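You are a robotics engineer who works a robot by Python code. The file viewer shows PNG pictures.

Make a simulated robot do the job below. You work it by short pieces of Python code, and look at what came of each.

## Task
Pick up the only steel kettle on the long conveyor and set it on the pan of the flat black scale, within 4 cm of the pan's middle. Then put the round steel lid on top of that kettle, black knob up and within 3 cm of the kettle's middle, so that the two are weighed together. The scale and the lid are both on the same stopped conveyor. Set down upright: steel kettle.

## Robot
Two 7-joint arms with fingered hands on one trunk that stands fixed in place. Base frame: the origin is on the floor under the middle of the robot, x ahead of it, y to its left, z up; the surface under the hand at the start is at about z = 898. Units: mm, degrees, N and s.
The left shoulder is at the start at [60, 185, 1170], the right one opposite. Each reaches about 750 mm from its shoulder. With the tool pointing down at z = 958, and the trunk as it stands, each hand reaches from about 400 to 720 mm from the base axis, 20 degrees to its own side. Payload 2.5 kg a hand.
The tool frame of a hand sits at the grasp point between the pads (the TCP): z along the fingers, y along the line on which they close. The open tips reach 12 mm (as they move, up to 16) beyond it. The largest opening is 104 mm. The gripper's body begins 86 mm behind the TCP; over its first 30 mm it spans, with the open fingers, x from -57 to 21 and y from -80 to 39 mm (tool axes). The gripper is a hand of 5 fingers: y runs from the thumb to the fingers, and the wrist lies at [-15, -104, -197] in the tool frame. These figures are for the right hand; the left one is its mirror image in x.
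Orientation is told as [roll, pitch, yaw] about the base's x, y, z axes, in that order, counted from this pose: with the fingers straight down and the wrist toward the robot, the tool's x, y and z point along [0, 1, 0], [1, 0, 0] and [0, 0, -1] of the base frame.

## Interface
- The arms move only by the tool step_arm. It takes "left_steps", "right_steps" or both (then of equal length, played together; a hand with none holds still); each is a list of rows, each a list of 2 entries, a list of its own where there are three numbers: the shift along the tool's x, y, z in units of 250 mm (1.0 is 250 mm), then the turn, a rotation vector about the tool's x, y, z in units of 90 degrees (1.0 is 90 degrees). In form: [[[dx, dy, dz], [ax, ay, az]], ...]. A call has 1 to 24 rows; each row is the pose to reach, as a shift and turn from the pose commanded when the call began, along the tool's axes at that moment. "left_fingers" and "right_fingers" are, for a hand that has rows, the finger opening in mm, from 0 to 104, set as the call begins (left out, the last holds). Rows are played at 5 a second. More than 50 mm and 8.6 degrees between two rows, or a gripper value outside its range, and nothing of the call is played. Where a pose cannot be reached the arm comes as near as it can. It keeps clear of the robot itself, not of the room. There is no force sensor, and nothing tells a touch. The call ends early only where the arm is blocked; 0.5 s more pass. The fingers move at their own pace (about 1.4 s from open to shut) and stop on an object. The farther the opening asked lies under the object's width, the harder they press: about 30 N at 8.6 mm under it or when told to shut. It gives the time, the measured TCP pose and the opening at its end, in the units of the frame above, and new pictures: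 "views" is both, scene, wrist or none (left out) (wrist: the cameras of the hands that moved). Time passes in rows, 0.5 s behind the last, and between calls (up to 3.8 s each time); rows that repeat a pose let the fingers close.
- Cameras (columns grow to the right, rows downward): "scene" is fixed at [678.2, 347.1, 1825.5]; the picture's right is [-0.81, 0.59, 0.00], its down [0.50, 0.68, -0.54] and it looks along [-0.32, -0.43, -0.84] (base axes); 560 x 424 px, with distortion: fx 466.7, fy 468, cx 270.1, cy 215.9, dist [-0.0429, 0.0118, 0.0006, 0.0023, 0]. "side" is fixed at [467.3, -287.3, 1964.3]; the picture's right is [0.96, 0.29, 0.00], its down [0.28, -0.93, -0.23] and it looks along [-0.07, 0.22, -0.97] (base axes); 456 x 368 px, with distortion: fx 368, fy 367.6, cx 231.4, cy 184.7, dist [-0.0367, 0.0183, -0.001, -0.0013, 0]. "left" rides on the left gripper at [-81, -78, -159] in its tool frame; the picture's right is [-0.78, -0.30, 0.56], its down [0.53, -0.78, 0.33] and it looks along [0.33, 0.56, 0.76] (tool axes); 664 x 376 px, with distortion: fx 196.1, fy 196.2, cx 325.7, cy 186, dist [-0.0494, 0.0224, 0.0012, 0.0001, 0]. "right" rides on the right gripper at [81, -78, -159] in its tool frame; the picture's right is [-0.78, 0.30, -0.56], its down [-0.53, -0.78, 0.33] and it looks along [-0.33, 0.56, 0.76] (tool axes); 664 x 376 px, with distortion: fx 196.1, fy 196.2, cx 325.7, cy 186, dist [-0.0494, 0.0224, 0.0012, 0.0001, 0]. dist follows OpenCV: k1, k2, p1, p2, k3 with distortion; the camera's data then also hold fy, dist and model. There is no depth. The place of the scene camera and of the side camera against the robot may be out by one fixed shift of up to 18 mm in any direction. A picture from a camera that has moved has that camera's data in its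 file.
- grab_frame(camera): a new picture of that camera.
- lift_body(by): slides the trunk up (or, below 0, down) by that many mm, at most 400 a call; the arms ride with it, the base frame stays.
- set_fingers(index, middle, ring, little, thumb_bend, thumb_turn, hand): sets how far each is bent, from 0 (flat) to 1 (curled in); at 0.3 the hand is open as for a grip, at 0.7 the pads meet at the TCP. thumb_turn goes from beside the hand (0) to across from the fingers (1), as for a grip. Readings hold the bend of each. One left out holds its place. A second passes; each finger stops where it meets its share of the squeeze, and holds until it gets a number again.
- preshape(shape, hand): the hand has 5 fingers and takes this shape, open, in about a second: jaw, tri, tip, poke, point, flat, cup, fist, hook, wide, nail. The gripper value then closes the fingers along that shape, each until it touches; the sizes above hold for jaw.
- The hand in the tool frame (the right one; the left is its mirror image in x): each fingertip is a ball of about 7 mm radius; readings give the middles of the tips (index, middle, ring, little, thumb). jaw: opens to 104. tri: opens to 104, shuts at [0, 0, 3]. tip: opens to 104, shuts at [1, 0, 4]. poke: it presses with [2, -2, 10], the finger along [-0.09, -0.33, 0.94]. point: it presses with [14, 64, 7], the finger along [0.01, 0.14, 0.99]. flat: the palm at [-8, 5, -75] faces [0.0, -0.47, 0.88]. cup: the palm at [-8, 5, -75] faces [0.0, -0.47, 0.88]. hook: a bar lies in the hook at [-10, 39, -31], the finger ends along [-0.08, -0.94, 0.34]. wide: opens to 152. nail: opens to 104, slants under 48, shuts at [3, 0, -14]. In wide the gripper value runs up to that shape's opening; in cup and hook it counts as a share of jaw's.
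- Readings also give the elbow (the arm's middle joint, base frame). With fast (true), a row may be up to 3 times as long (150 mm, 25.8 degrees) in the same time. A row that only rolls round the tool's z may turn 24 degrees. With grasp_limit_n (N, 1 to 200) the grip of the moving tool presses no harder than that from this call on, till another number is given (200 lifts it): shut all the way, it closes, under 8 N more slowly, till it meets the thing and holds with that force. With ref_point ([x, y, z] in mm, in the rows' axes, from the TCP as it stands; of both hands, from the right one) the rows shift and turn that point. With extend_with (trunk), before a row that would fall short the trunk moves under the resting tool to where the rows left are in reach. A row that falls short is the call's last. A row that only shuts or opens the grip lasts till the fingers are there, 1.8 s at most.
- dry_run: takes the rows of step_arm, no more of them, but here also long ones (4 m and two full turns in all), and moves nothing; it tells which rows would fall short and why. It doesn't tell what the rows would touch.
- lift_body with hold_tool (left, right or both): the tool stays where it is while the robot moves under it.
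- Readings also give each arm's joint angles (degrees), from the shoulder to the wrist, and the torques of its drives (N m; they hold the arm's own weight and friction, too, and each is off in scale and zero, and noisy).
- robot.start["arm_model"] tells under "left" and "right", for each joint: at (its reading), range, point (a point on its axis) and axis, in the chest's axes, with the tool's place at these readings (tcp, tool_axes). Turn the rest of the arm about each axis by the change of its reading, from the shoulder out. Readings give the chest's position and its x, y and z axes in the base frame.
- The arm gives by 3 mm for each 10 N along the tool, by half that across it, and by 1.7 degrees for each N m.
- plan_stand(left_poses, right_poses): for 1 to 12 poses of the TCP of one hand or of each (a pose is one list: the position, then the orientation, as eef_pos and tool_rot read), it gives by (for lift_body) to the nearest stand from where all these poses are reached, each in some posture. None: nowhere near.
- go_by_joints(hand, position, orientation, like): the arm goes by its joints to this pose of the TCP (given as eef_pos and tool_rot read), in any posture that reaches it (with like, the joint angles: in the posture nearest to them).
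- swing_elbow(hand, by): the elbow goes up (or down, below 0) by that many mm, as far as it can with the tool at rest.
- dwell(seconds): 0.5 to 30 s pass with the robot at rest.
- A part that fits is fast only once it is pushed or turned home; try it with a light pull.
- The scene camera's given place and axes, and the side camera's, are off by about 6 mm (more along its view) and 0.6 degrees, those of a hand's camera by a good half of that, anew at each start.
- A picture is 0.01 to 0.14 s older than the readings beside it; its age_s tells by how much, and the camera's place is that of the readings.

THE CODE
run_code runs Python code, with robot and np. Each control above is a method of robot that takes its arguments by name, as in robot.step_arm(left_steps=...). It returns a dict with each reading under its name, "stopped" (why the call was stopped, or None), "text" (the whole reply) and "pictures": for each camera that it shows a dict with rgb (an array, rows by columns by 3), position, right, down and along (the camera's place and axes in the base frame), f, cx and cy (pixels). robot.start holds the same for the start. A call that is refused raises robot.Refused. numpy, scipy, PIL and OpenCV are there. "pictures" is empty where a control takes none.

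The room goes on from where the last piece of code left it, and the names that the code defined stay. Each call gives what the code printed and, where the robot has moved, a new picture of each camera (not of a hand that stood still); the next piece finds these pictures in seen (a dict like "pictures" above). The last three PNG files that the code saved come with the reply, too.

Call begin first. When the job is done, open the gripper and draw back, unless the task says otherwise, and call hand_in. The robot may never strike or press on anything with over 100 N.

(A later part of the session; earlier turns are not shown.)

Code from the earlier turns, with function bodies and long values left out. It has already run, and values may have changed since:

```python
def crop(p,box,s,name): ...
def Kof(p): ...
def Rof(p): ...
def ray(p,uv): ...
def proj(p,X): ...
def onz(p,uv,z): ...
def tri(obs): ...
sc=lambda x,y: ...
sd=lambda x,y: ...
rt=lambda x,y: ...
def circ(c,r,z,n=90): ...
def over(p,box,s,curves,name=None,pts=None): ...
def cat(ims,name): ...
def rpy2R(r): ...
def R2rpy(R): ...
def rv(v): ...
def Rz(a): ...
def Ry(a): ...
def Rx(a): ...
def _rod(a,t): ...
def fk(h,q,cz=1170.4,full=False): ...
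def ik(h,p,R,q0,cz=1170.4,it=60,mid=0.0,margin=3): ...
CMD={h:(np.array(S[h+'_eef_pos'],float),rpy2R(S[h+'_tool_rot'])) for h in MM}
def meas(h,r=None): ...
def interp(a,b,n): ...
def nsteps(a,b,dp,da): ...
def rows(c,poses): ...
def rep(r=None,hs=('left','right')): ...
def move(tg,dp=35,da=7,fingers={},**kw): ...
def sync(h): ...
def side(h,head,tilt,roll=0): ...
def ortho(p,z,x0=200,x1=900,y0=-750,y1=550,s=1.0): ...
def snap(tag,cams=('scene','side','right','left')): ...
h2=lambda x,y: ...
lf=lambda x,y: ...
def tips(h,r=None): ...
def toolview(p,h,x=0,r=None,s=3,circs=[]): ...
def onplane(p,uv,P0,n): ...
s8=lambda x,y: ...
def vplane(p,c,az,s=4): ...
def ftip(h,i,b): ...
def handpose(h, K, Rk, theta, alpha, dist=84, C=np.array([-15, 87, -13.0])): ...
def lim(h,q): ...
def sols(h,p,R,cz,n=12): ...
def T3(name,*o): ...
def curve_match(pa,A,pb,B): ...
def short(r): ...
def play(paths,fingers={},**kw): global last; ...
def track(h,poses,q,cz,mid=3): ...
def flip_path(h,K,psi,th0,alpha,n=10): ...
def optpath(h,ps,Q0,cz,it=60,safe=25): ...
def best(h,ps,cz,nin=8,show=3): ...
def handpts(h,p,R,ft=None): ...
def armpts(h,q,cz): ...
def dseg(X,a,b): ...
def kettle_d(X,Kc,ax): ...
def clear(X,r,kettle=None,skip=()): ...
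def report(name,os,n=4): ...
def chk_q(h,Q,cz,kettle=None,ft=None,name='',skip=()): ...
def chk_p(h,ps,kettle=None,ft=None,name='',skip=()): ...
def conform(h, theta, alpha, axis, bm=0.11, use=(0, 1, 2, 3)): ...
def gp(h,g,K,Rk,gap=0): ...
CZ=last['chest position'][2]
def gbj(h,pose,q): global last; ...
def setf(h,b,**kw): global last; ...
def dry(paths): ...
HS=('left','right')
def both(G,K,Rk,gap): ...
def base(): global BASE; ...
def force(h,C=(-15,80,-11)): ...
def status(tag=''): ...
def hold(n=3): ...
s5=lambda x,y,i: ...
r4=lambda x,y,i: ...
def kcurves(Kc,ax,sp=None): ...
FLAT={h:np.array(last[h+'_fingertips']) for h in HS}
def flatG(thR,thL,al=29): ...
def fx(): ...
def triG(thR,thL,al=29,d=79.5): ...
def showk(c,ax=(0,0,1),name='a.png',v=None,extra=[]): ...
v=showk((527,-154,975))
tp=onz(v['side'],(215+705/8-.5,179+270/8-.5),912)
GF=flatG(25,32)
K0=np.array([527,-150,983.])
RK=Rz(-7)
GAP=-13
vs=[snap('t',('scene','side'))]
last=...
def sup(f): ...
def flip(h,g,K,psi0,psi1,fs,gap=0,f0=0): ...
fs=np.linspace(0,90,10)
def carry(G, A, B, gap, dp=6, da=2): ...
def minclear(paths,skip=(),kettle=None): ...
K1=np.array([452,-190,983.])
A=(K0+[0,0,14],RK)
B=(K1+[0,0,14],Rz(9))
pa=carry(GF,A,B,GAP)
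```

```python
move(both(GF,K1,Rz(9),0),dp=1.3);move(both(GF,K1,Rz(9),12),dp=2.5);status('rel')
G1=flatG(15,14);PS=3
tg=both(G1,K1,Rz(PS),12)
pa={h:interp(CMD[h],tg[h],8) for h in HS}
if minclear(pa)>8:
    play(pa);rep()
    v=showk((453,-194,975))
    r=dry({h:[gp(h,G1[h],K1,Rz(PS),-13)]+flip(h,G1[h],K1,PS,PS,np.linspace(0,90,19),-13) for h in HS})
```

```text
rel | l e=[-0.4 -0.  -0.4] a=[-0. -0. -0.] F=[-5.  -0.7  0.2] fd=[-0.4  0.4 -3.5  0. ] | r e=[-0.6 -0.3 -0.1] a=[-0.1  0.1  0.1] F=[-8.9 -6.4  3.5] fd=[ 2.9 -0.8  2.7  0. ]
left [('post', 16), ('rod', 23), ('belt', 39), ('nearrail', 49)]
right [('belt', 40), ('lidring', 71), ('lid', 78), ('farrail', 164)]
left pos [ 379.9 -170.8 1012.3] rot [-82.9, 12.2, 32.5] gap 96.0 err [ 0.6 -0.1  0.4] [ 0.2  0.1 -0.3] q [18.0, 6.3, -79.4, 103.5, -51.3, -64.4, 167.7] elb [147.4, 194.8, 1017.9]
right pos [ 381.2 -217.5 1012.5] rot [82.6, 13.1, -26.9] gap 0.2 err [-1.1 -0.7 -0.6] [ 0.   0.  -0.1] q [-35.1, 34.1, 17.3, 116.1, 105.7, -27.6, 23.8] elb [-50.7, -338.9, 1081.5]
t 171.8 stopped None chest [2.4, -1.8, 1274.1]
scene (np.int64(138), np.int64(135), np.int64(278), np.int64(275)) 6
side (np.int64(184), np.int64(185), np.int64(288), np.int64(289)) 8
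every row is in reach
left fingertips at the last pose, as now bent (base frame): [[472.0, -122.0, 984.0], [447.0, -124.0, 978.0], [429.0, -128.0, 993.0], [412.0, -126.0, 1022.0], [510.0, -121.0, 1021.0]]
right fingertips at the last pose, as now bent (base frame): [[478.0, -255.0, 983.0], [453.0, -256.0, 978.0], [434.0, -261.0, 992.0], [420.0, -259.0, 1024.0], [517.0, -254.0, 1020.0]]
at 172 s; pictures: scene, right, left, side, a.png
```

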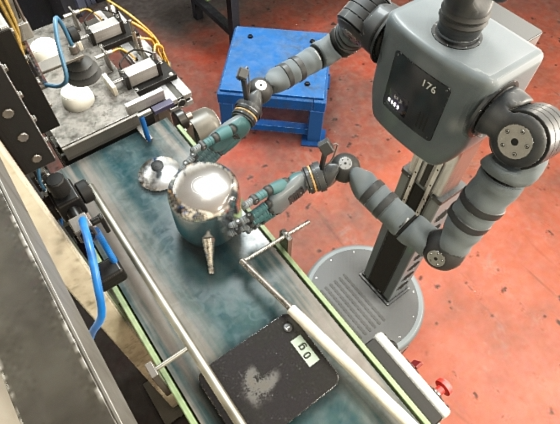

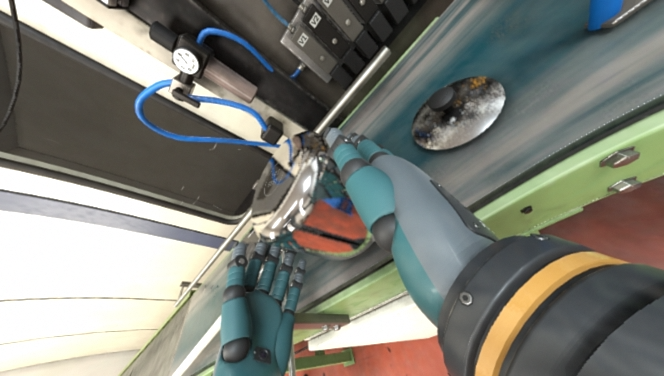

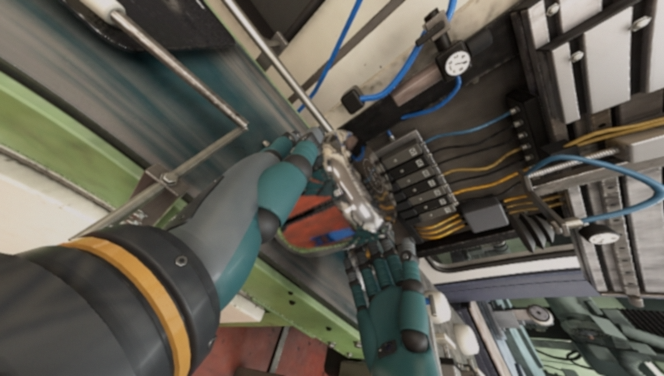

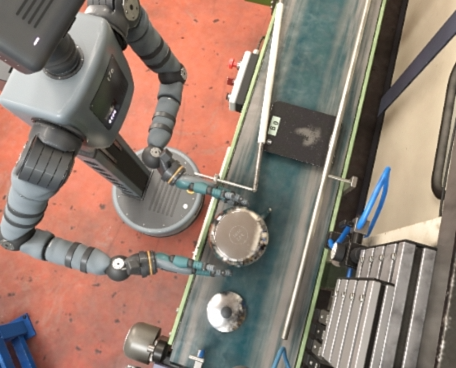

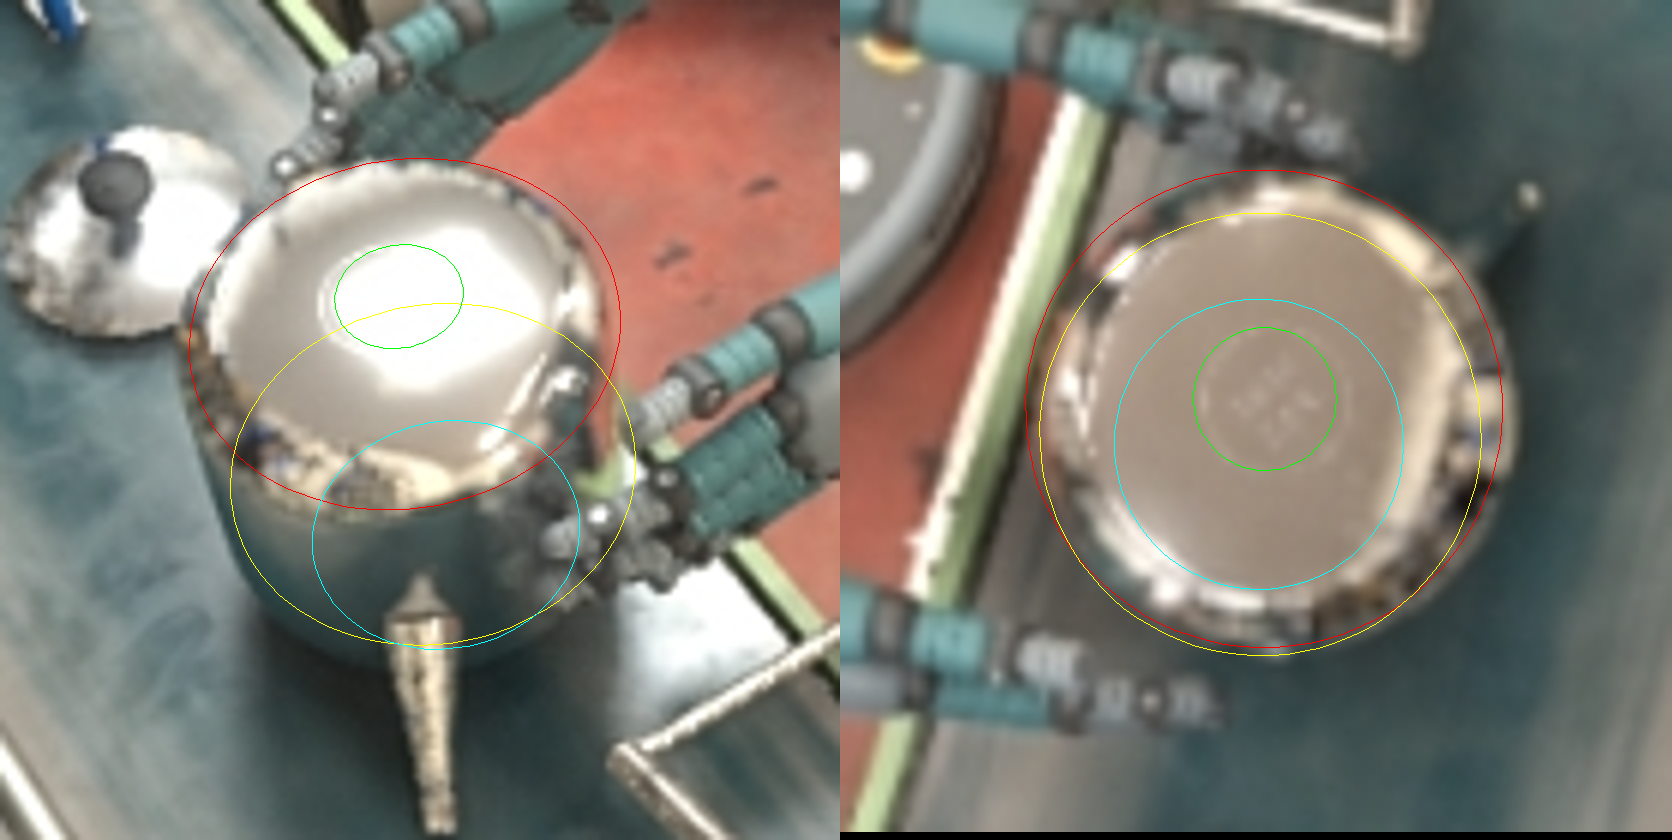

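```python
K1=np.array([454.5,-189.5,981.])
KT=(np.array([454.5,-189.5,975.]),np.array([0,0,1.]),np.array([454.5+39,-189.5+65,972.]),np.array([454.5+68,-189.5+114,912.]))
fs=np.linspace(0,90,37)
pa={h:flip(h,G1[h],K1,PS,PS,fs,16) for h in HS}
def brief(tag=''):
    print(tag,*[f"{h[0]} e={(meas(h)[0]-CMD[h][0]).round(1)} q={np.array(last[h+'_joint angles']).round(0)} m={lim(h,np.array(last[h+'_joint angles'])).min():.0f}" for h in HS],last['time_s'],last['chest position'][2])
if minclear(pa,kettle=KT)>6:
    move({h:pa[h][0] for h in HS},dp=4)
    for i in range(1,37,4):
        ok=play({h:pa[h][i:i+4] for h in HS});brief(fs[i+3])
        if not ok:break
```

```text
left [('kettle', 8), ('post', 13), ('rod', 20), ('spout', 21)]
right [('kettle', 10), ('hoseB', 40), ('hoseC', 40), ('belt', 44)]
10.0 l e=[-0.2 -0.9  0.3] q=[ 20.   5. -73. 112. -34. -71. 156.] m=16 r e=[-1.2 -0.8 -0.2] q=[-43.  57.  18. 123.  89. -17.  63.] m=21 174.5 1274.0
20.0 l e=[ 0.5 -0.  -1.8] q=[ 22.   1. -66. 115. -20. -80. 149.] m=23 r e=[-1.   0.1  0.3] q=[-41.  64.  23. 126.  77. -28.  88.] m=18 176.5 1274.0
30.0 l e=[-0.3  0.7  0.8] q=[ 28.  -2. -61. 115.  -6. -89. 148.] m=21 r e=[0.6 0.6 0.7] q=[-36.  74.  23. 125.  81. -37. 100.] m=19 177.9 1274.4
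40.0 l e=[-1.5 -0.4 -1.7] q=[ 37.  -2. -58. 112.  11. -95. 153.] m=19 r e=[ 0.6 -0.2 -0.7] q=[-31.  92.  17. 120.  95. -36. 104.] m=24 179.3 1274.0
50.0 l e=[-0.5 -0.8 -0.4] q=[ 45.  -2. -54. 105.  26. -97. 157.] m=15 r e=[-0.1  1.  -0.5] q=[-38. 106.  22. 112. 113. -38. 100.] m=28 180.6 1273.3
60.0 l e=[-0.8 -0.7 -0.7] q=[ 53.  -1. -53.  96.  41. -95. 158.] m=14 r e=[ 0.   0.1 -1.6] q=[-46. 116.  28. 102. 127. -45.  96.] m=20 182.0 1275.5
70.0 l e=[-0.7 -0.5  0.7] q=[ 59.  -2. -53.  84.  54. -94. 157.] m=15 r e=[-2.   0.   0.5] q=[-54. 125.  33.  90. 138. -56.  93.] m=12 183.4 1274.1
80.0 l e=[-1.   0.2 -0.4] q=[ 66.  -2. -55.  70.  67. -91. 154.] m=18 r e=[ 0.1  1.8 -0.1] q=[-63. 134.  37.  74. 146. -68.  91.] m=3 184.8 1276.3
STOPPED/SHORT None [('right hand out of reach, approached as far as the arm can', 'row 4 (row 4: joint 1, 2, 5 at its end (1 is at the shoulder); short by 5.0 mm and 3.0 degrees)')]
90.0 l e=[-0.3 -1.4 -2. ] q=[ 72.  -6. -58.  49.  79. -91. 145.] m=16 r e=[-3.7  0.3  4.9] q=[-66. 145.  26.  61. 161. -76.  84.] m=0 186.8 1276.4
at 187 s; pictures: scene, right, left, side
```

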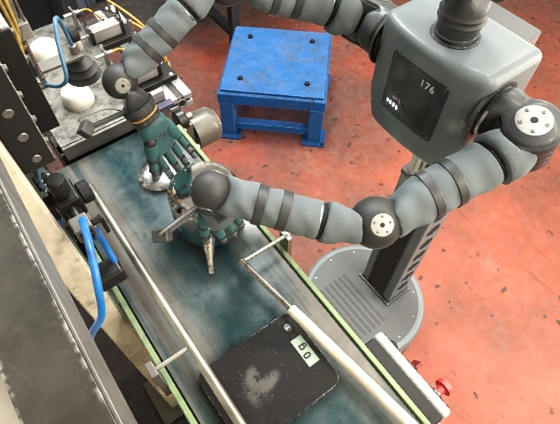

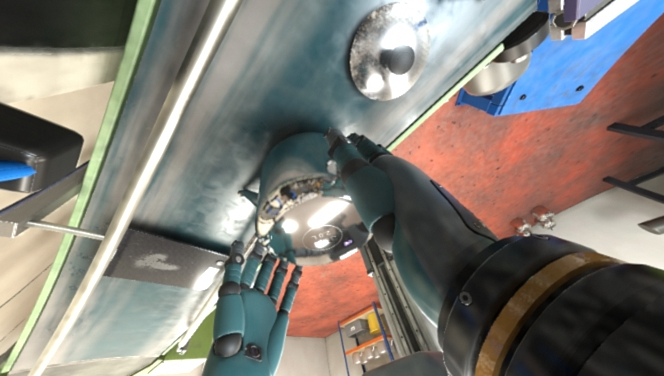

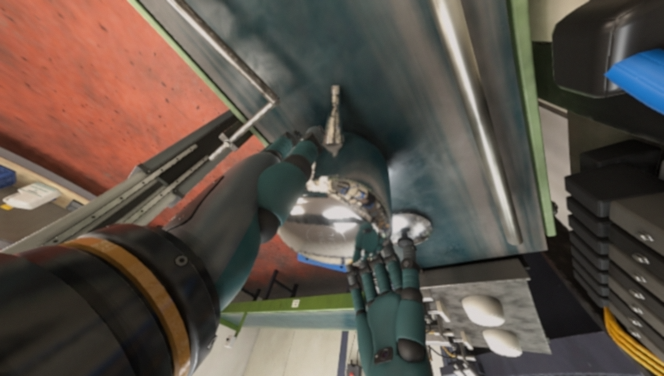

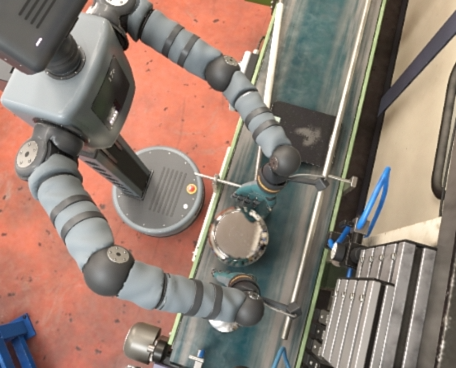

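```python
sync('right')
ok=play({h:pa[h][-2:-26:-1] for h in HS});brief('back')
ok=ok and play({h:pa[h][-26::-1] for h in HS});brief('back');rep()
ps=pa['right'][::4];o=best('right',ps,CZ,14,3)
for q in o[0][3]:print(q.round(0),fk('right',q,CZ,True)[2][3].round(0))
```

```text
back l e=[0.4 0.6 0.3] q=[ 51.   6. -78. 115.   9. -89. 173.] m=-1 r e=[-0.3 -1.5 -1.2] q=[-14. 109. -21. 125. 112.  -1.  86.] m=19 192.7 1273.3
back l e=[ 0.9 -0.5  0.6] q=[ 24.   8. -84. 105. -48. -69. 171.] m=1 r e=[ 0.5  1.6 -1.8] q=[-19.  86. -36. 116.  80.  33.  77.] m=28 195.5 1273.3
left pos [ 382.5 -166.7 1016.5] rot [-82.9, 12.4, 32.7] gap 96.0 err [ 0.9 -0.5  0.6] [ 0.1  0.3 -0.1] q [23.5, 7.8, -84.1, 104.9, -47.9, -68.8, 170.9] elb [169.1, 201.5, 1027.4]
right pos [ 385.5 -218.7 1015.3] rot [82.6, 13.6, -27.2] gap 0.2 err [ 0.5  1.6 -1.8] [ 0.2  0.5 -0.4] q [-18.7, 85.6, -36.0, 116.1, 80.3, 32.9, 77.0] elb [63.1, -451.9, 1239.3]
t 195.5 stopped None chest [2.4, -1.9, 1273.3]
right 1272.8 (np.float64(0.8), 19, 24) [  66.   87. -123.  115.  -97.  -38. -102.] [ 101.   82. -110.  111.  -77.   49.  -76.] [  95.   41. -110.   51.  -51.   92.  -84.] [  83. -453. 1251.] [ 274. -349. 1284.]
right 1272.8 (np.float64(0.1), 14, 23) [-20.   7.  34. 115.  84. -60.  29.] [ 16.  56.  -1. 111.  79. -86. 105.] [  82.   42.  -81.   51.  109. -101.  101.] [ -15. -230. 1017.] [ 271. -352. 1246.]
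right 1272.8 (np.float64(0.1), 14, 23) [ -22.   10.   32.  115.  -94.   57. -151.] [  16.   57.   -2.  111. -101.   85.  -75.] [ 82.  42. -81.  51. -71. 101. -79.] [ -22. -241. 1022.] [ 271. -352. 1246.]
[  66.   87. -123.  115.  -97.  -38. -102.] [  83. -453. 1251.]
[  78.   95. -123.  122.  -92.  -16. -101.] [  53. -455. 1264.]
[  91.   98. -123.  125. -107.    6.  -77.] [  41. -454. 1262.]
[  96.   95. -117.  124.  -93.   24.  -79.] [  54. -455. 1264.]
[  99.   89. -113.  119.  -85.   38.  -77.] [  82. -454. 1269.]
[ 101.   82. -110.  111.  -77.   49.  -76.] [ 117. -449. 1278.]
[ 101.   73. -109.  100.  -69.   60.  -76.] [ 155. -437. 1286.]
[ 100.   64. -108.   88.  -63.   70.  -77.] [ 195. -418. 1292.]
[  98.   54. -109.   72.  -57.   80.  -80.] [ 234. -390. 1293.]
[  95.   41. -110.   51.  -51.   92.  -84.] [ 274. -349. 1284.]
at 196 s; pictures: scene, right, left, side
```

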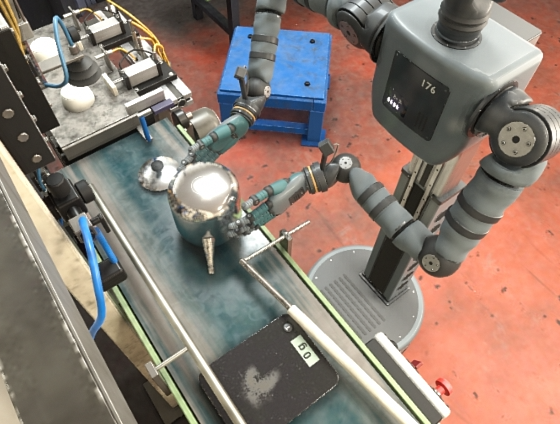

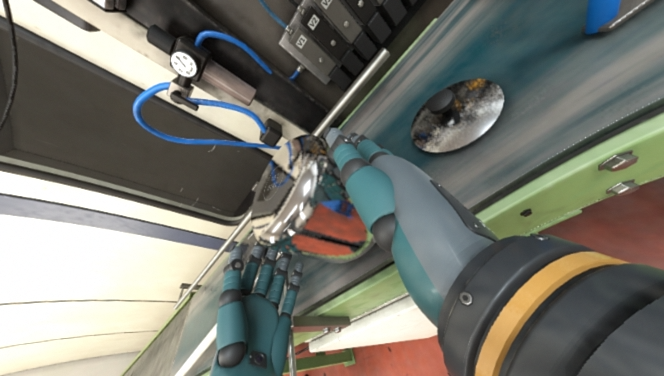

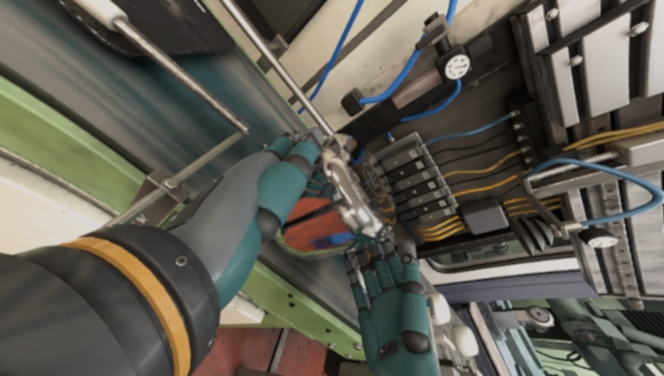

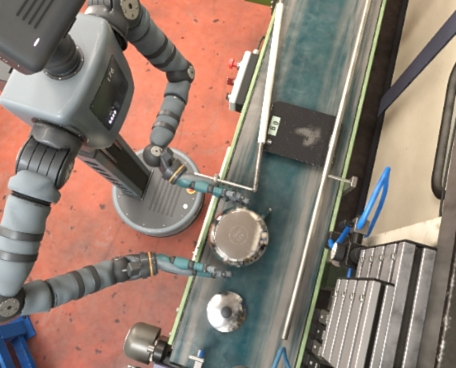

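```python
out=gp('right',G1['right'],K1+[0,0,70],Rz(PS),60)
move({'right':out},dp=15)
q0=np.array(last['right_joint angles']);q1,e1,e2=ik('right',*out,[85,92,-135,118,83,35,78],CZ);print(q0,q1,e1,e2)
Q=[q0+(q1-q0)*t for t in np.linspace(0,1,11)];chk_q('right',Q,CZ,KT);print(np.array([fk('right',q,CZ)[0] for q in Q]).round(0))
gbj('right',out,q1)
```

```text
[-17.2 108.9 -41.9 119.8  83.1  46.5  91.5] [  81.41  103.33 -122.03  118.41   52.94   22.89  110.46] 0.000725095473712569 0.0003555344336969593
right [('kettle', 52), ('lid', 86), ('lidring', 99), ('belt', 108)]
[[ 386. -260. 1081.]
 [ 383. -269. 1086.]
 [ 381. -276. 1089.]
 [ 379. -282. 1090.]
 [ 377. -285. 1091.]
 [ 376. -287. 1090.]
 [ 376. -286. 1089.]
 [ 378. -283. 1087.]
 [ 380. -278. 1085.]
 [ 383. -272. 1083.]
 [ 387. -264. 1081.]]
right pos [ 387.5 -264.5 1082.1] rot [82.9, 13.2, -26.7] gap 0.2 err [ 0.2 -0.3  1. ] [ 0.3 -0.   0.1] q [73.2, 102.9, -115.0, 119.5, 57.5, 24.2, 106.7] elb [21.0, -454.3, 1276.6]
t 201.1 stopped None chest [1.9, -2.5, 1272.7]
at 201 s; pictures: scene, right, side
```

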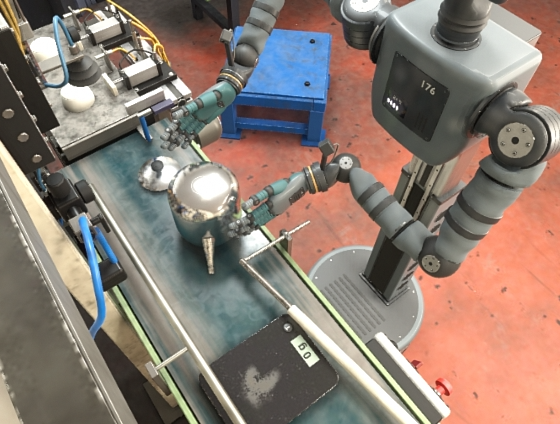

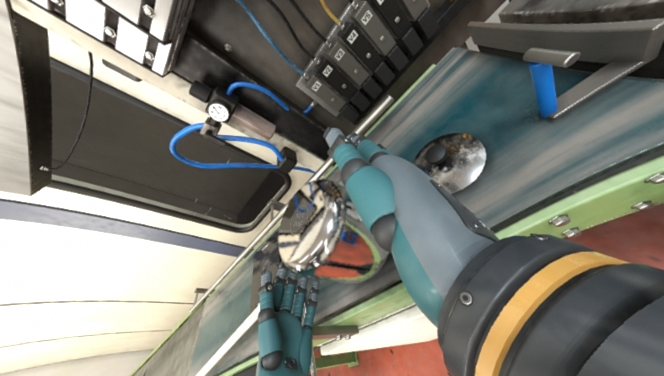

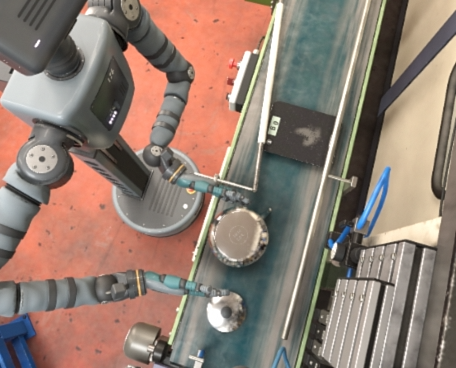

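```python
move({'right':pa['right'][0]},dp=12)
last=robot.swing_elbow(hand='left',by=-15);brief('start')
for i in range(1,37,4):
    ok=play({h:pa[h][i:i+4] for h in HS});brief(fs[i+3])
    if not ok:break
if ok:
    vend=snap('end')
    ok=play({h:pa[h][-2:-26:-1] for h in HS});brief('back')
    ok=ok and play({h:pa[h][-26::-1] for h in HS});brief('back');rep()
    cat([over(vend['scene'],(0,0,560,424),2,[]),over(vend['side'],(100,68,456,368),2,[])],'a.png')
```

```text
start l e=[-0.9 -1.3  1.8] q=[ 15.   6. -76. 105. -51. -62. 164.] m=8 r e=[-0.9 -0.5  1. ] q=[  71.   87. -128.  116.   83.   38.   77.] m=18 203.7 1273.4
10.0 l e=[ 0.6 -1.   1.1] q=[ 17.   4. -71. 112. -35. -70. 153.] m=19 r e=[ 1.3 -0.2 -0. ] q=[  76.   95. -121.  123.   91.   16.   76.] m=21 204.8 1273.4
20.0 l e=[-0.5  0.8  0.2] q=[ 20.  -1. -65. 116. -21. -80. 146.] m=22 r e=[0.9 1.4 0.1] q=[ 31.  98. -67. 127. 160.   4.  20.] m=4 206.4 1271.4
30.0 l e=[-0.   0.   0.2] q=[ 29.  -2. -61. 116.  -5. -90. 149.] m=21 r e=[0.5 1.1 0.2] q=[-14. 111. -20. 125. 165.   0.  34.] m=-1 207.7 1271.4
40.0 l e=[ 0.1 -0.9 -1.5] q=[ 38.  -3. -57. 112.  11. -95. 152.] m=20 r e=[-0.2  1.2 -0.4] q=[-23. 122. -10. 120. 165.  -9.  49.] m=-1 209.0 1271.6
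50.0 l e=[ 1.3 -0.1 -1.6] q=[ 46.  -2. -55. 105.  27. -97. 157.] m=15 r e=[ 0.2 -0.2 -0.9] q=[-30. 129.  -3. 112. 163. -21.  62.] m=1 210.3 1271.6
60.0 l e=[ 0.6  0.7 -1.6] q=[ 54.  -1. -54.  96.  42. -95. 159.] m=13 r e=[ 1.6 -0.7 -0.4] q=[-37. 133.   6. 102. 159. -35.  73.] m=5 212.0 1271.5
70.0 l e=[0.2 0.3 0.1] q=[ 60.  -1. -53.  84.  54. -94. 158.] m=14 r e=[ 0.6  1.  -1.1] q=[-47. 135.  16.  89. 156. -50.  81.] m=8 213.3 1272.2
80.0 l e=[-0.9 -0.2 -0.2] q=[ 66.  -3. -55.  69.  67. -92. 154.] m=18 r e=[-0.1 -0.8 -0.2] q=[-58. 139.  26.  74. 155. -66.  85.] m=8 214.7 1271.9
STOPPED/SHORT None [('right hand out of reach, approached as far as the arm can', 'row 4 (row 4: joint 1, 2, 5 at its end (1 is at the shoulder); short by 5.0 mm and 3.0 degrees)')]
90.0 l e=[ 1.6 -0.2 -1.9] q=[ 73.  -6. -60.  49.  81. -90. 146.] m=17 r e=[-4.1  0.6  2.7] q=[-64. 146.  24.  62. 163. -76.  83.] m=1 216.6 1270.5
at 217 s; pictures: scene, right, left, side
```

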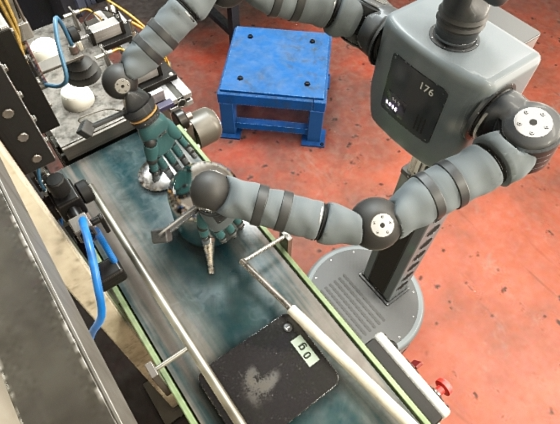

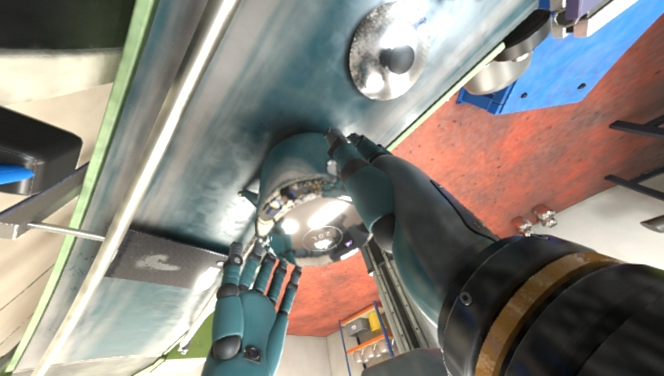

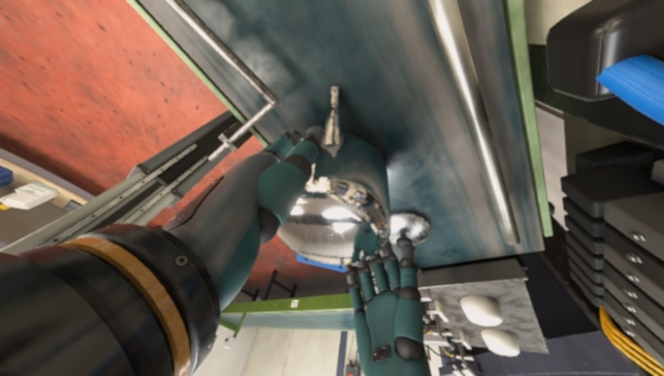

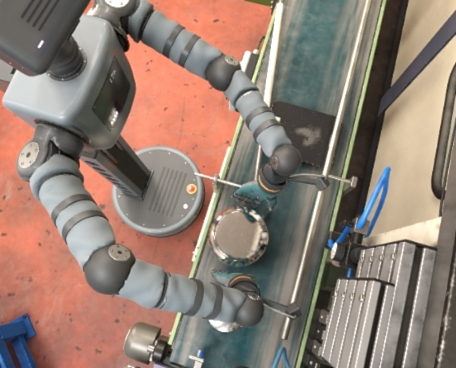

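```python
sync('right')
ok=play({h:pa[h][-2:-26:-1] for h in HS});brief('back')
ok=ok and play({h:pa[h][-26::-1] for h in HS});brief('back')
G1=flatG(6,14)
pa={h:flip(h,G1[h],K1,PS,PS,fs,16) for h in HS}
print(minclear(pa,kettle=KT))
move({'right':pa['right'][0]},dp=10,da=3);brief('r')
last=robot.swing_elbow(hand='right',by=-200);brief('swing');last=robot.swing_elbow(hand='left',by=-15);brief('start');rep()
```

```text
back l e=[-0.   0.8 -1.1] q=[ 51.   6. -79. 116.   9. -88. 174.] m=-2 r e=[ 0.7 -1.4  2.3] q=[-10. 107. -22. 124. 106.  -4.  92.] m=20 221.8 1272.6
back l e=[-0.5  1.4 -1. ] q=[ 26.   8. -86. 105. -47. -71. 172.] m=-0 r e=[ 0.6 -0.4  1. ] q=[-17.  87. -37. 116.  79.  33.  79.] m=28 225.2 1270.9
left [('kettle', 11), ('post', 13), ('rod', 20), ('spout', 21)]
right [('kettle', 10), ('belt', 38), ('hoseB', 45), ('hoseC', 45)]
10.304586222123902
r l e=[-0.5  1.2 -0.8] q=[ 26.   8. -86. 105. -47. -71. 172.] m=-0 r e=[-0.  -2.1  0.9] q=[-17.  78. -39. 109.  67.  41.  81.] m=35 226.2 1270.9
swing l e=[-0.5  1.5 -0.9] q=[ 26.   8. -86. 105. -47. -71. 172.] m=-0 r e=[ 0.1 -2.3  1.2] q=[-34.  34.  14. 109. -46.  29. 170.] m=2 228.8 1272.3
start l e=[-0.9  1.1 -0.9] q=[ 18.   7. -79. 105. -50. -64. 166.] m=6 r e=[-0.5 -2.3  1.1] q=[-34.  34.  14. 109. -46.  29. 170.] m=2 229.6 1271.5
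left pos [ 380.7 -165.1 1015. ] rot [-82.8, 12.0, 32.6] gap 96.0 err [-0.9  1.1 -0.9] [ 0.4 -0.  -0.2] q [18.0, 7.1, -78.7, 105.1, -50.4, -64.4, 166.4] elb [146.3, 201.8, 1018.1]
right pos [ 380.6 -222.8 1006.7] rot [87.0, 5.4, -25.6] gap 0.2 err [-0.5 -2.3  1.1] [-0.   0.2  0.5] q [-33.8, 33.6, 13.8, 108.6, -45.7, 28.6, 170.1] elb [-46.8, -338.6, 1075.1]
t 229.6 stopped None chest [1.2, -1.5, 1271.5]
at 230 s; pictures: scene, right, left, side
```

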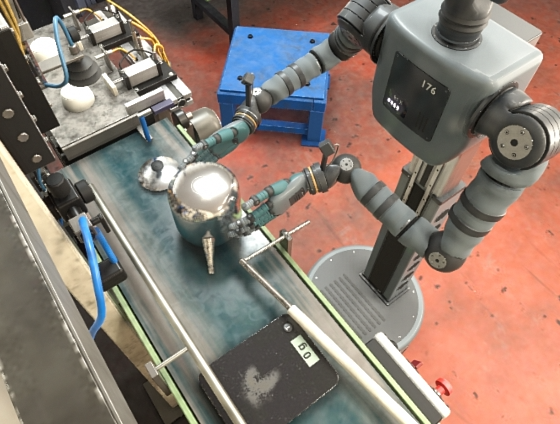

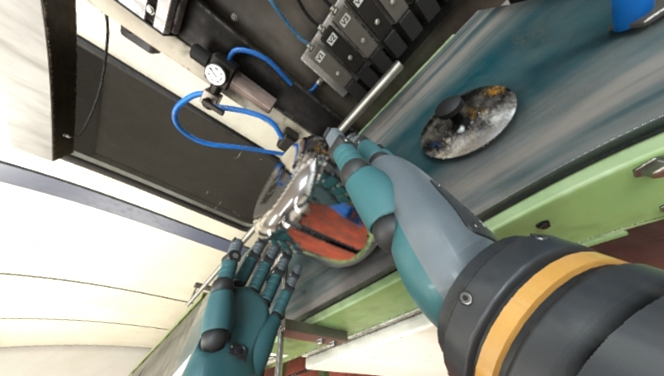

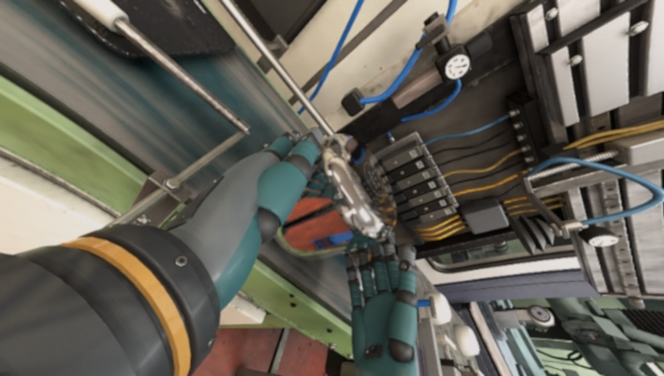

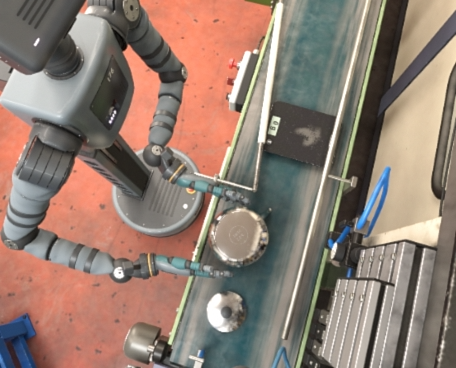

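```python
last=robot.swing_elbow(hand='right',by=120);brief('up')
ok=play({'right':pa['right'][1:17]});brief('40')
last=robot.swing_elbow(hand='right',by=-250);brief('down');rep(hs=['right'])
```

```text
up l e=[-0.7  1.2 -0.9] q=[ 18.   7. -79. 105. -51. -64. 167.] m=5 r e=[-0.1 -2.5  0.8] q=[-26.  74. -26. 109.  61.  36.  84.] m=35 232.2 1272.9
40 l e=[-0.7  1.  -1. ] q=[ 17.   7. -78. 106. -51. -64. 166.] m=6 r e=[ 0.4 -1.6 -0.1] q=[-24. 124. -19. 124.  82.  13. 125.] m=20 236.0 1269.9
down l e=[-0.4  1.3 -0.9] q=[ 17.   7. -78. 105. -51. -64. 166.] m=6 r e=[ 1.6 -1.7 -0.5] q=[-19. 116. -18. 124.  59.   4. 143.] m=20 236.8 1270.3
right pos [ 412.2 -220.6 1064.3] rot [63.2, 39.2, -35.0] gap 0.2 err [ 1.6 -1.7 -0.5] [0.  0.2 0.7] q [-18.8, 115.8, -18.4, 123.8, 59.1, 4.5, 143.4] elb [116.5, -432.0, 1370.5]
t 236.8 stopped None chest [2.9, -2.3, 1270.3]
at 237 s; pictures: scene, right, side
```

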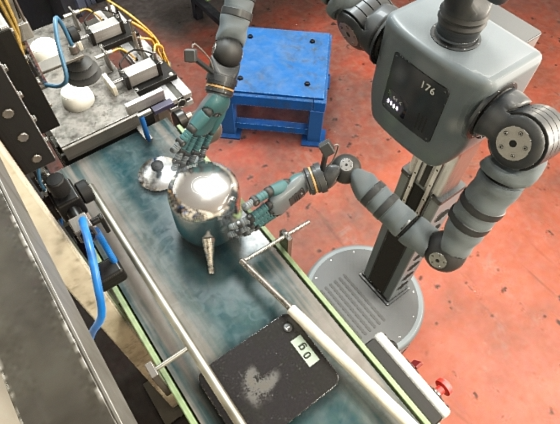

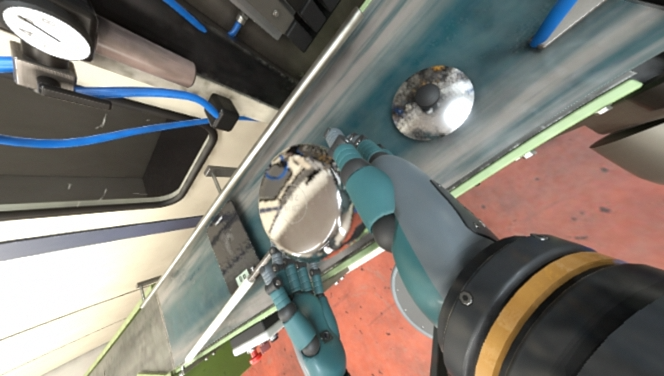

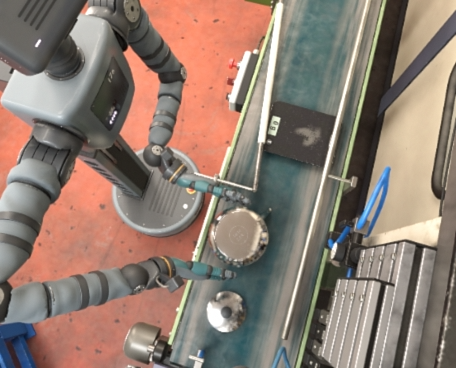

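```python
out=handpose('right',K1+[20,0,130],Rz(PS),40,29,135,np.array([-10.7,100,-22.8]))
move({'right':out},dp=15);brief('out')
q0=np.array(last['right_joint angles']);q1,e1,e2=ik('right',*out,[9,30,28,125,63,-85,85],CZ);print(q0,q1,e1,e2)
for qq in (q1,ik('right',*out,[-15,62,20,126,78,-49,98],CZ)[0]):
    Q=[q0+(qq-q0)*t for t in np.linspace(0,1,11)];chk_q('right',Q,CZ,KT);print(np.array([fk('right',q,CZ)[0] for q in Q]).round(0).tolist())
```

```text
out l e=[-0.5  1.4 -0.9] q=[ 17.   7. -78. 105. -51. -64. 166.] m=6 r e=[ 0.6 -0.4 -0.3] q=[ -9. 140. -31. 119.  57.  29. 159.] m=7 238.8 1270.3
[ -8.7 140.2 -30.8 119.4  57.3  29.3 159.3] [ 12.79  38.52  31.41 119.2   74.19 -96.34  87.69] 0.0001345668514537153 4.917889225957074e-05
right [('hoseB', 63), ('hoseC', 63), ('slide', 72), ('kettle', 73)]
[[425.0, -257.0, 1173.0], [450.0, -255.0, 1171.0], [471.0, -254.0, 1175.0], [487.0, -256.0, 1182.0], [497.0, -259.0, 1190.0], [501.0, -264.0, 1196.0], [498.0, -269.0, 1199.0], [489.0, -273.0, 1198.0], [473.0, -273.0, 1192.0], [452.0, -269.0, 1182.0], [426.0, -259.0, 1168.0]]
right [('kettle', 59), ('hoseB', 108), ('hoseC', 108), ('cup', 120)]
[[425.0, -257.0, 1173.0], [445.0, -247.0, 1166.0], [462.0, -238.0, 1163.0], [474.0, -233.0, 1163.0], [483.0, -230.0, 1163.0], [486.0, -230.0, 1165.0], [485.0, -232.0, 1166.0], [478.0, -237.0, 1168.0], [466.0, -243.0, 1169.0], [449.0, -250.0, 1169.0], [426.0, -259.0, 1168.0]]
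at 239 s; pictures: scene, right, side
```

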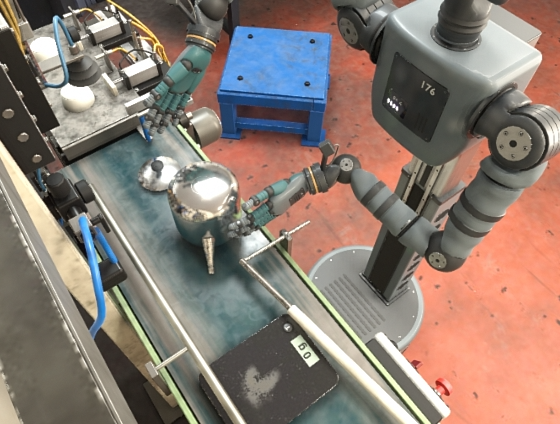

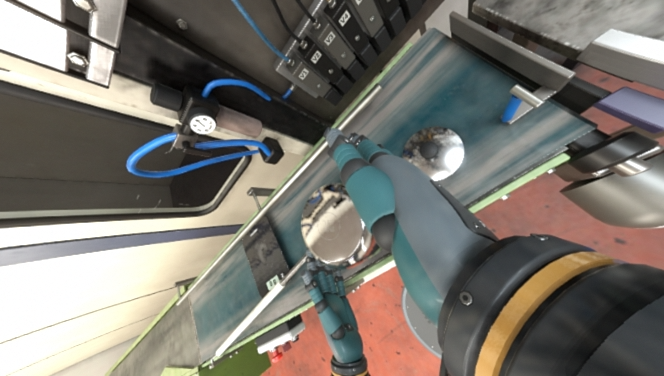

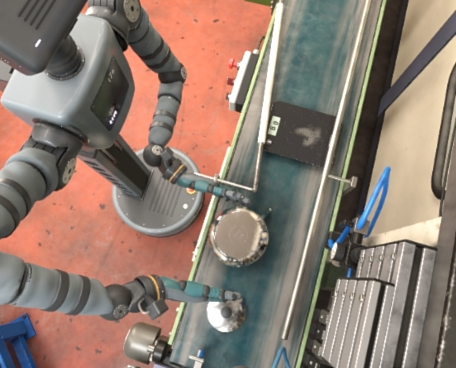

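```python
gbj('right',out,q1)
last=robot.swing_elbow(hand='right',by=-100);brief('down')
ok=move({'right':pa['right'][12]},dp=15,da=4) and play({'right':pa['right'][11::-1]});brief('start')
last=robot.swing_elbow(hand='right',by=-40);brief('down');rep()
for i in range(1,37,4):
    ok=play({h:pa[h][i:i+4] for h in HS});brief(fs[i+3])
    if not ok:break
```

```text
right pos [ 427.1 -259.1 1168. ] rot [67.5, 34.4, -33.1] gap 0.2 err [ 0.7 -0.4 -0.3] [-0.1  0.3 -0. ] q [-17.2, 68.0, 34.6, 120.4, 92.4, -61.8, 93.3] elb [49.4, -440.9, 1180.6]
t 241.6 stopped None chest [2.8, -1.6, 1270.8]
down l e=[-0.   1.6 -1.2] q=[ 17.   7. -78. 105. -51. -64. 166.] m=6 r e=[ 0.8 -0.4 -0.1] q=[ 12.  40.  31. 120.  75. -95.  90.] m=20 242.9 1271.1
start l e=[-0.5  1.2 -0.8] q=[ 17.   7. -78. 105. -51. -64. 166.] m=6 r e=[1.  1.  0.2] q=[-24.  10.  29. 109. 101. -51.   9.] m=33 248.0 1271.4
down l e=[-0.1  1.7 -1. ] q=[ 17.   7. -78. 105. -51. -64. 166.] m=6 r e=[0.7 0.7 1.2] q=[-16.  -1.  40. 109.  91. -66.  10.] m=22 248.8 1271.9
left pos [ 381.5 -164.5 1014.9] rot [-82.9, 12.1, 32.7] gap 96.0 err [-0.1  1.7 -1. ] [ 0.2  0.  -0.1] q [17.3, 6.8, -78.0, 105.0, -50.9, -63.8, 165.9] elb [144.1, 198.4, 1013.3]
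right pos [ 381.8 -219.8 1006.8] rot [87.1, 5.3, -26.2] gap 0.2 err [0.7 0.7 1.2] [ 0.   0.  -0.1] q [-16.4, -1.4, 39.5, 108.8, 91.0, -65.5, 10.5] elb [0.4, -192.7, 1006.9]
t 248.8 stopped None chest [2.2, -2.0, 1271.9]
10.0 l e=[-0.4  1.5 -1.2] q=[ 19.   4. -73. 112. -34. -71. 155.] m=17 r e=[-0.   0.6  1.2] q=[-21.  10.  34. 119.  83. -59.  34.] m=25 250.1 1270.7
20.0 l e=[ 0.6  0.2 -1. ] q=[ 22.   0. -66. 116. -19. -80. 148.] m=23 r e=[-0.2 -1.1 -0.5] q=[-21.  20.  31. 125.  74. -61.  57.] m=19 251.4 1270.6
30.0 l e=[-0.2 -0.1 -0.7] q=[ 30.  -2. -62. 115.  -4. -90. 150.] m=21 r e=[ 0.1 -1.3  0. ] q=[-15.  28.  28. 127.  68. -71.  75.] m=17 252.7 1271.6
40.0 l e=[-0.8 -0.   0.7] q=[ 38.  -2. -58. 112.  12. -95. 154.] m=18 r e=[ 0.9  0.  -0.2] q=[ -6.  36.  24. 125.  68. -80.  88.] m=19 254.0 1271.0
50.0 l e=[ 0.3 -0.1 -0.6] q=[ 46.  -2. -55. 105.  27. -96. 157.] m=15 r e=[-0.2 -0.4  0.1] q=[  5.  43.  15. 120.  70. -89.  97.] m=24 255.3 1271.2
60.0 l e=[0.2 0.  0.1] q=[ 53.  -2. -52.  96.  41. -96. 158.] m=14 r e=[-0.5 -1.8  1.4] q=[ 17.  46.   6. 112.  72. -97. 103.] m=18 256.6 1270.2
70.0 l e=[ 0.5 -0.8 -0.9] q=[ 60.  -1. -54.  84.  55. -93. 158.] m=14 r e=[ 0.6 -0.9 -0.5] q=[  31.   49.   -9.  101.   77. -101.  108.] m=14 257.9 1272.4
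80.0 l e=[ 0.4 -0.2 -1.6] q=[ 67.  -2. -57.  69.  69. -90. 154.] m=18 r e=[ 0.5 -0.4  0.2] q=[  45.   49.  -23.   88.   81. -105.  109.] m=10 259.3 1272.4
90.0 l e=[ 0.5 -1.5 -0.4] q=[ 74.  -6. -60.  49.  81. -90. 146.] m=17 r e=[-0.4 -0.4  0. ] q=[  57.   44.  -35.   73.   83. -109.  108.] m=6 260.7 1272.0
at 261 s; pictures: scene, right, left, side
```

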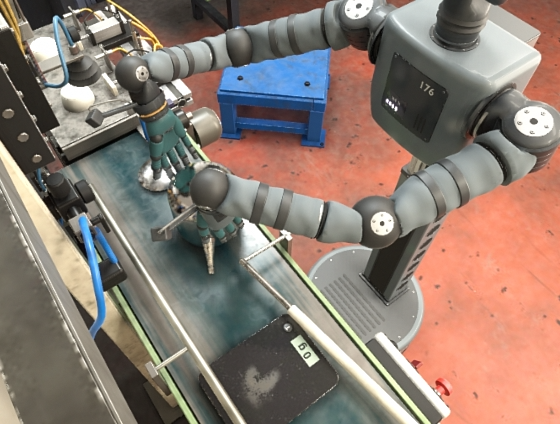

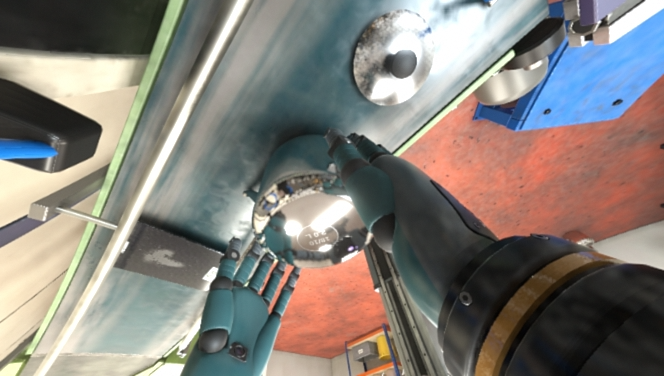

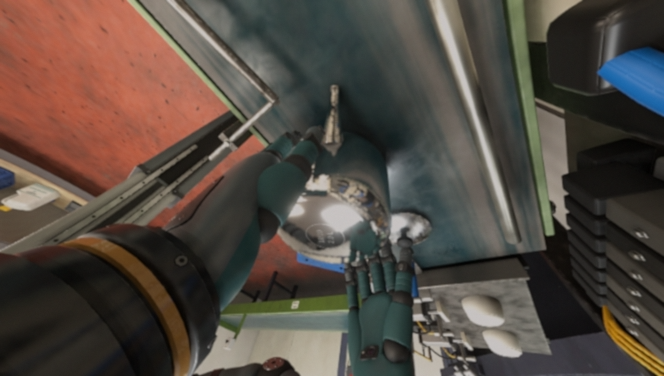

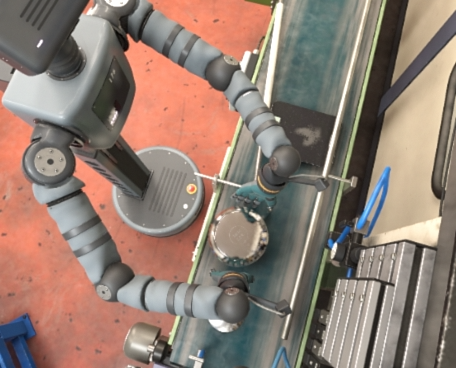

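```python
ok=play({h:pa[h][-2:-26:-1] for h in HS});brief('back')
ok=ok and play({h:pa[h][-26::-1] for h in HS});brief('back');rep()
```

```text
back l e=[ 1.  -0.2 -0.5] q=[ 51.   6. -78. 115.   9. -88. 173.] m=-1 r e=[0.8 0.4 1.5] q=[ 42.  98. -75. 126.  45.  -4. 136.] m=18 266.1 1271.3
STOPPED/SHORT None [('right hand out of reach, approached as far as the arm can', 'row 4 (row 4: joint 3, 7 at its end (1 is at the shoulder); short by 4.0 mm and 2.0 degrees)')]
back l e=[14.7  0.9 34.6] q=[ 45.   7. -84. 116.  -8. -86. 173.] m=-1 r e=[13.7  0.2 41.2] q=[ 112.  102. -146.  125.   15.   -2.  152.] m=0 267.5 1271.7
left pos [ 396.3 -165.3 1050.5] rot [-71.8, 29.3, 36.8] gap 96.0 err [14.7  0.9 34.6] [-1. 20. -0.] q [45.4, 6.8, -84.5, 115.5, -7.8, -85.9, 173.3] elb [253.7, 197.1, 1084.8]
right pos [ 394.8 -220.3 1046.8] rot [75.3, 24.4, -29.2] gap 0.2 err [13.7  0.2 41.2] [-1.3 22.2  0. ] q [112.0, 102.5, -146.5, 125.4, 14.6, -1.5, 152.2] elb [22.0, -452.3, 1236.9]
t 267.5 stopped None chest [3.2, -1.8, 1271.7]
at 267 s; pictures: scene, right, left, side
```

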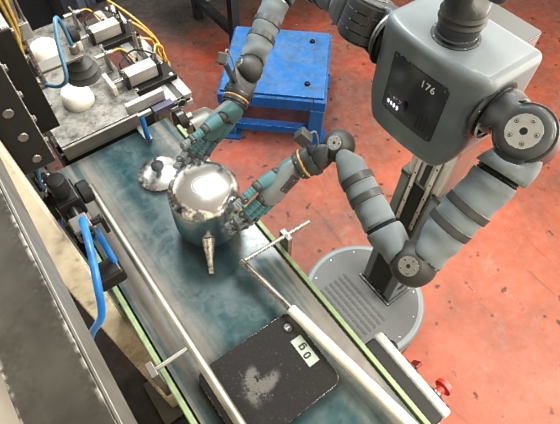

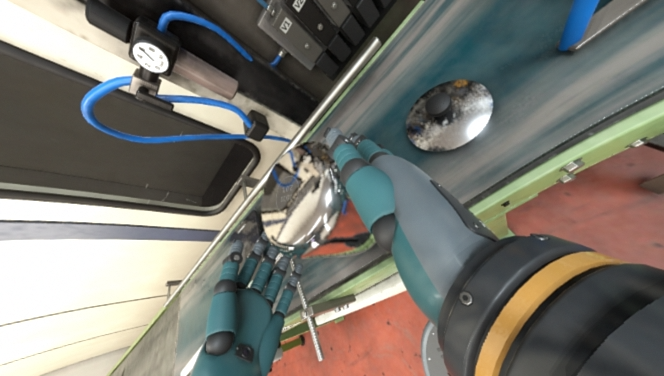

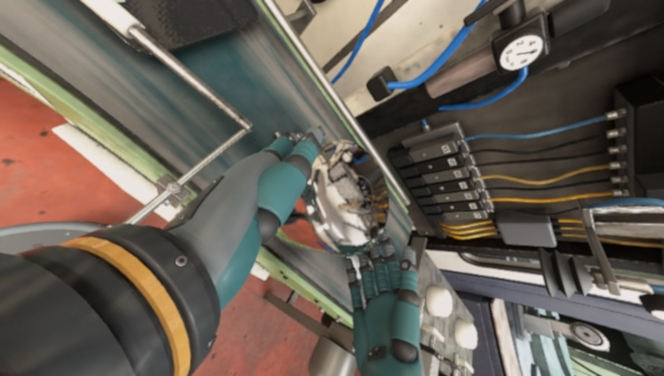

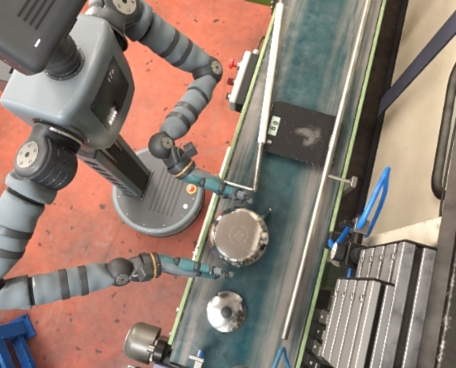

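```python
import re
def play(paths,fingers={},**kw):
    global last
    n=len(next(iter(paths.values())))
    for i in range(0,n,24):
        a={h+'_steps':rows(CMD[h],ps[i:i+24]) for h,ps in paths.items()}
        for h,f in fingers.items():a[h+'_fingers']=f
        last=robot.step_arm(**a,**kw)
        for h,ps in paths.items():CMD[h]=ps[i:i+24][-1]
        if last['stopped'] or short(last):
            print('STOPPED/SHORT',last['stopped'],[(k,last[k]) for k in short(last)])
            for k in short(last):
                m=re.search(r'row (\d+)',str(last[k]))
                if m:
                    for h,ps in paths.items():CMD[h]=ps[i+int(m.group(1))-1]
            for k in short(last):
                if k.split()[0] in paths:sync(k.split()[0])
            return False
    return True
CMD['left']=pa['left'][8];sync('right')
ok=play({h:pa[h][9:25] for h in HS});brief('60')
def elbows(dl=-60,dr=-250):
    global last
    if dl:last=robot.swing_elbow(hand='left',by=dl)
    if dr:last=robot.swing_elbow(hand='right',by=dr)
    brief('elb');print(last['left_elbow'],last['right_elbow'])
```

```text
60 l e=[-0.   0.6 -1.2] q=[ 53.  -2. -53.  96.  41. -96. 159.] m=13 r e=[-1.  -0.5 -0.1] q=[ 31.  76. -31. 112.  93. -65. 108.] m=32 271.2 1271.4
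at 271 s; pictures: scene, right, left, side
```

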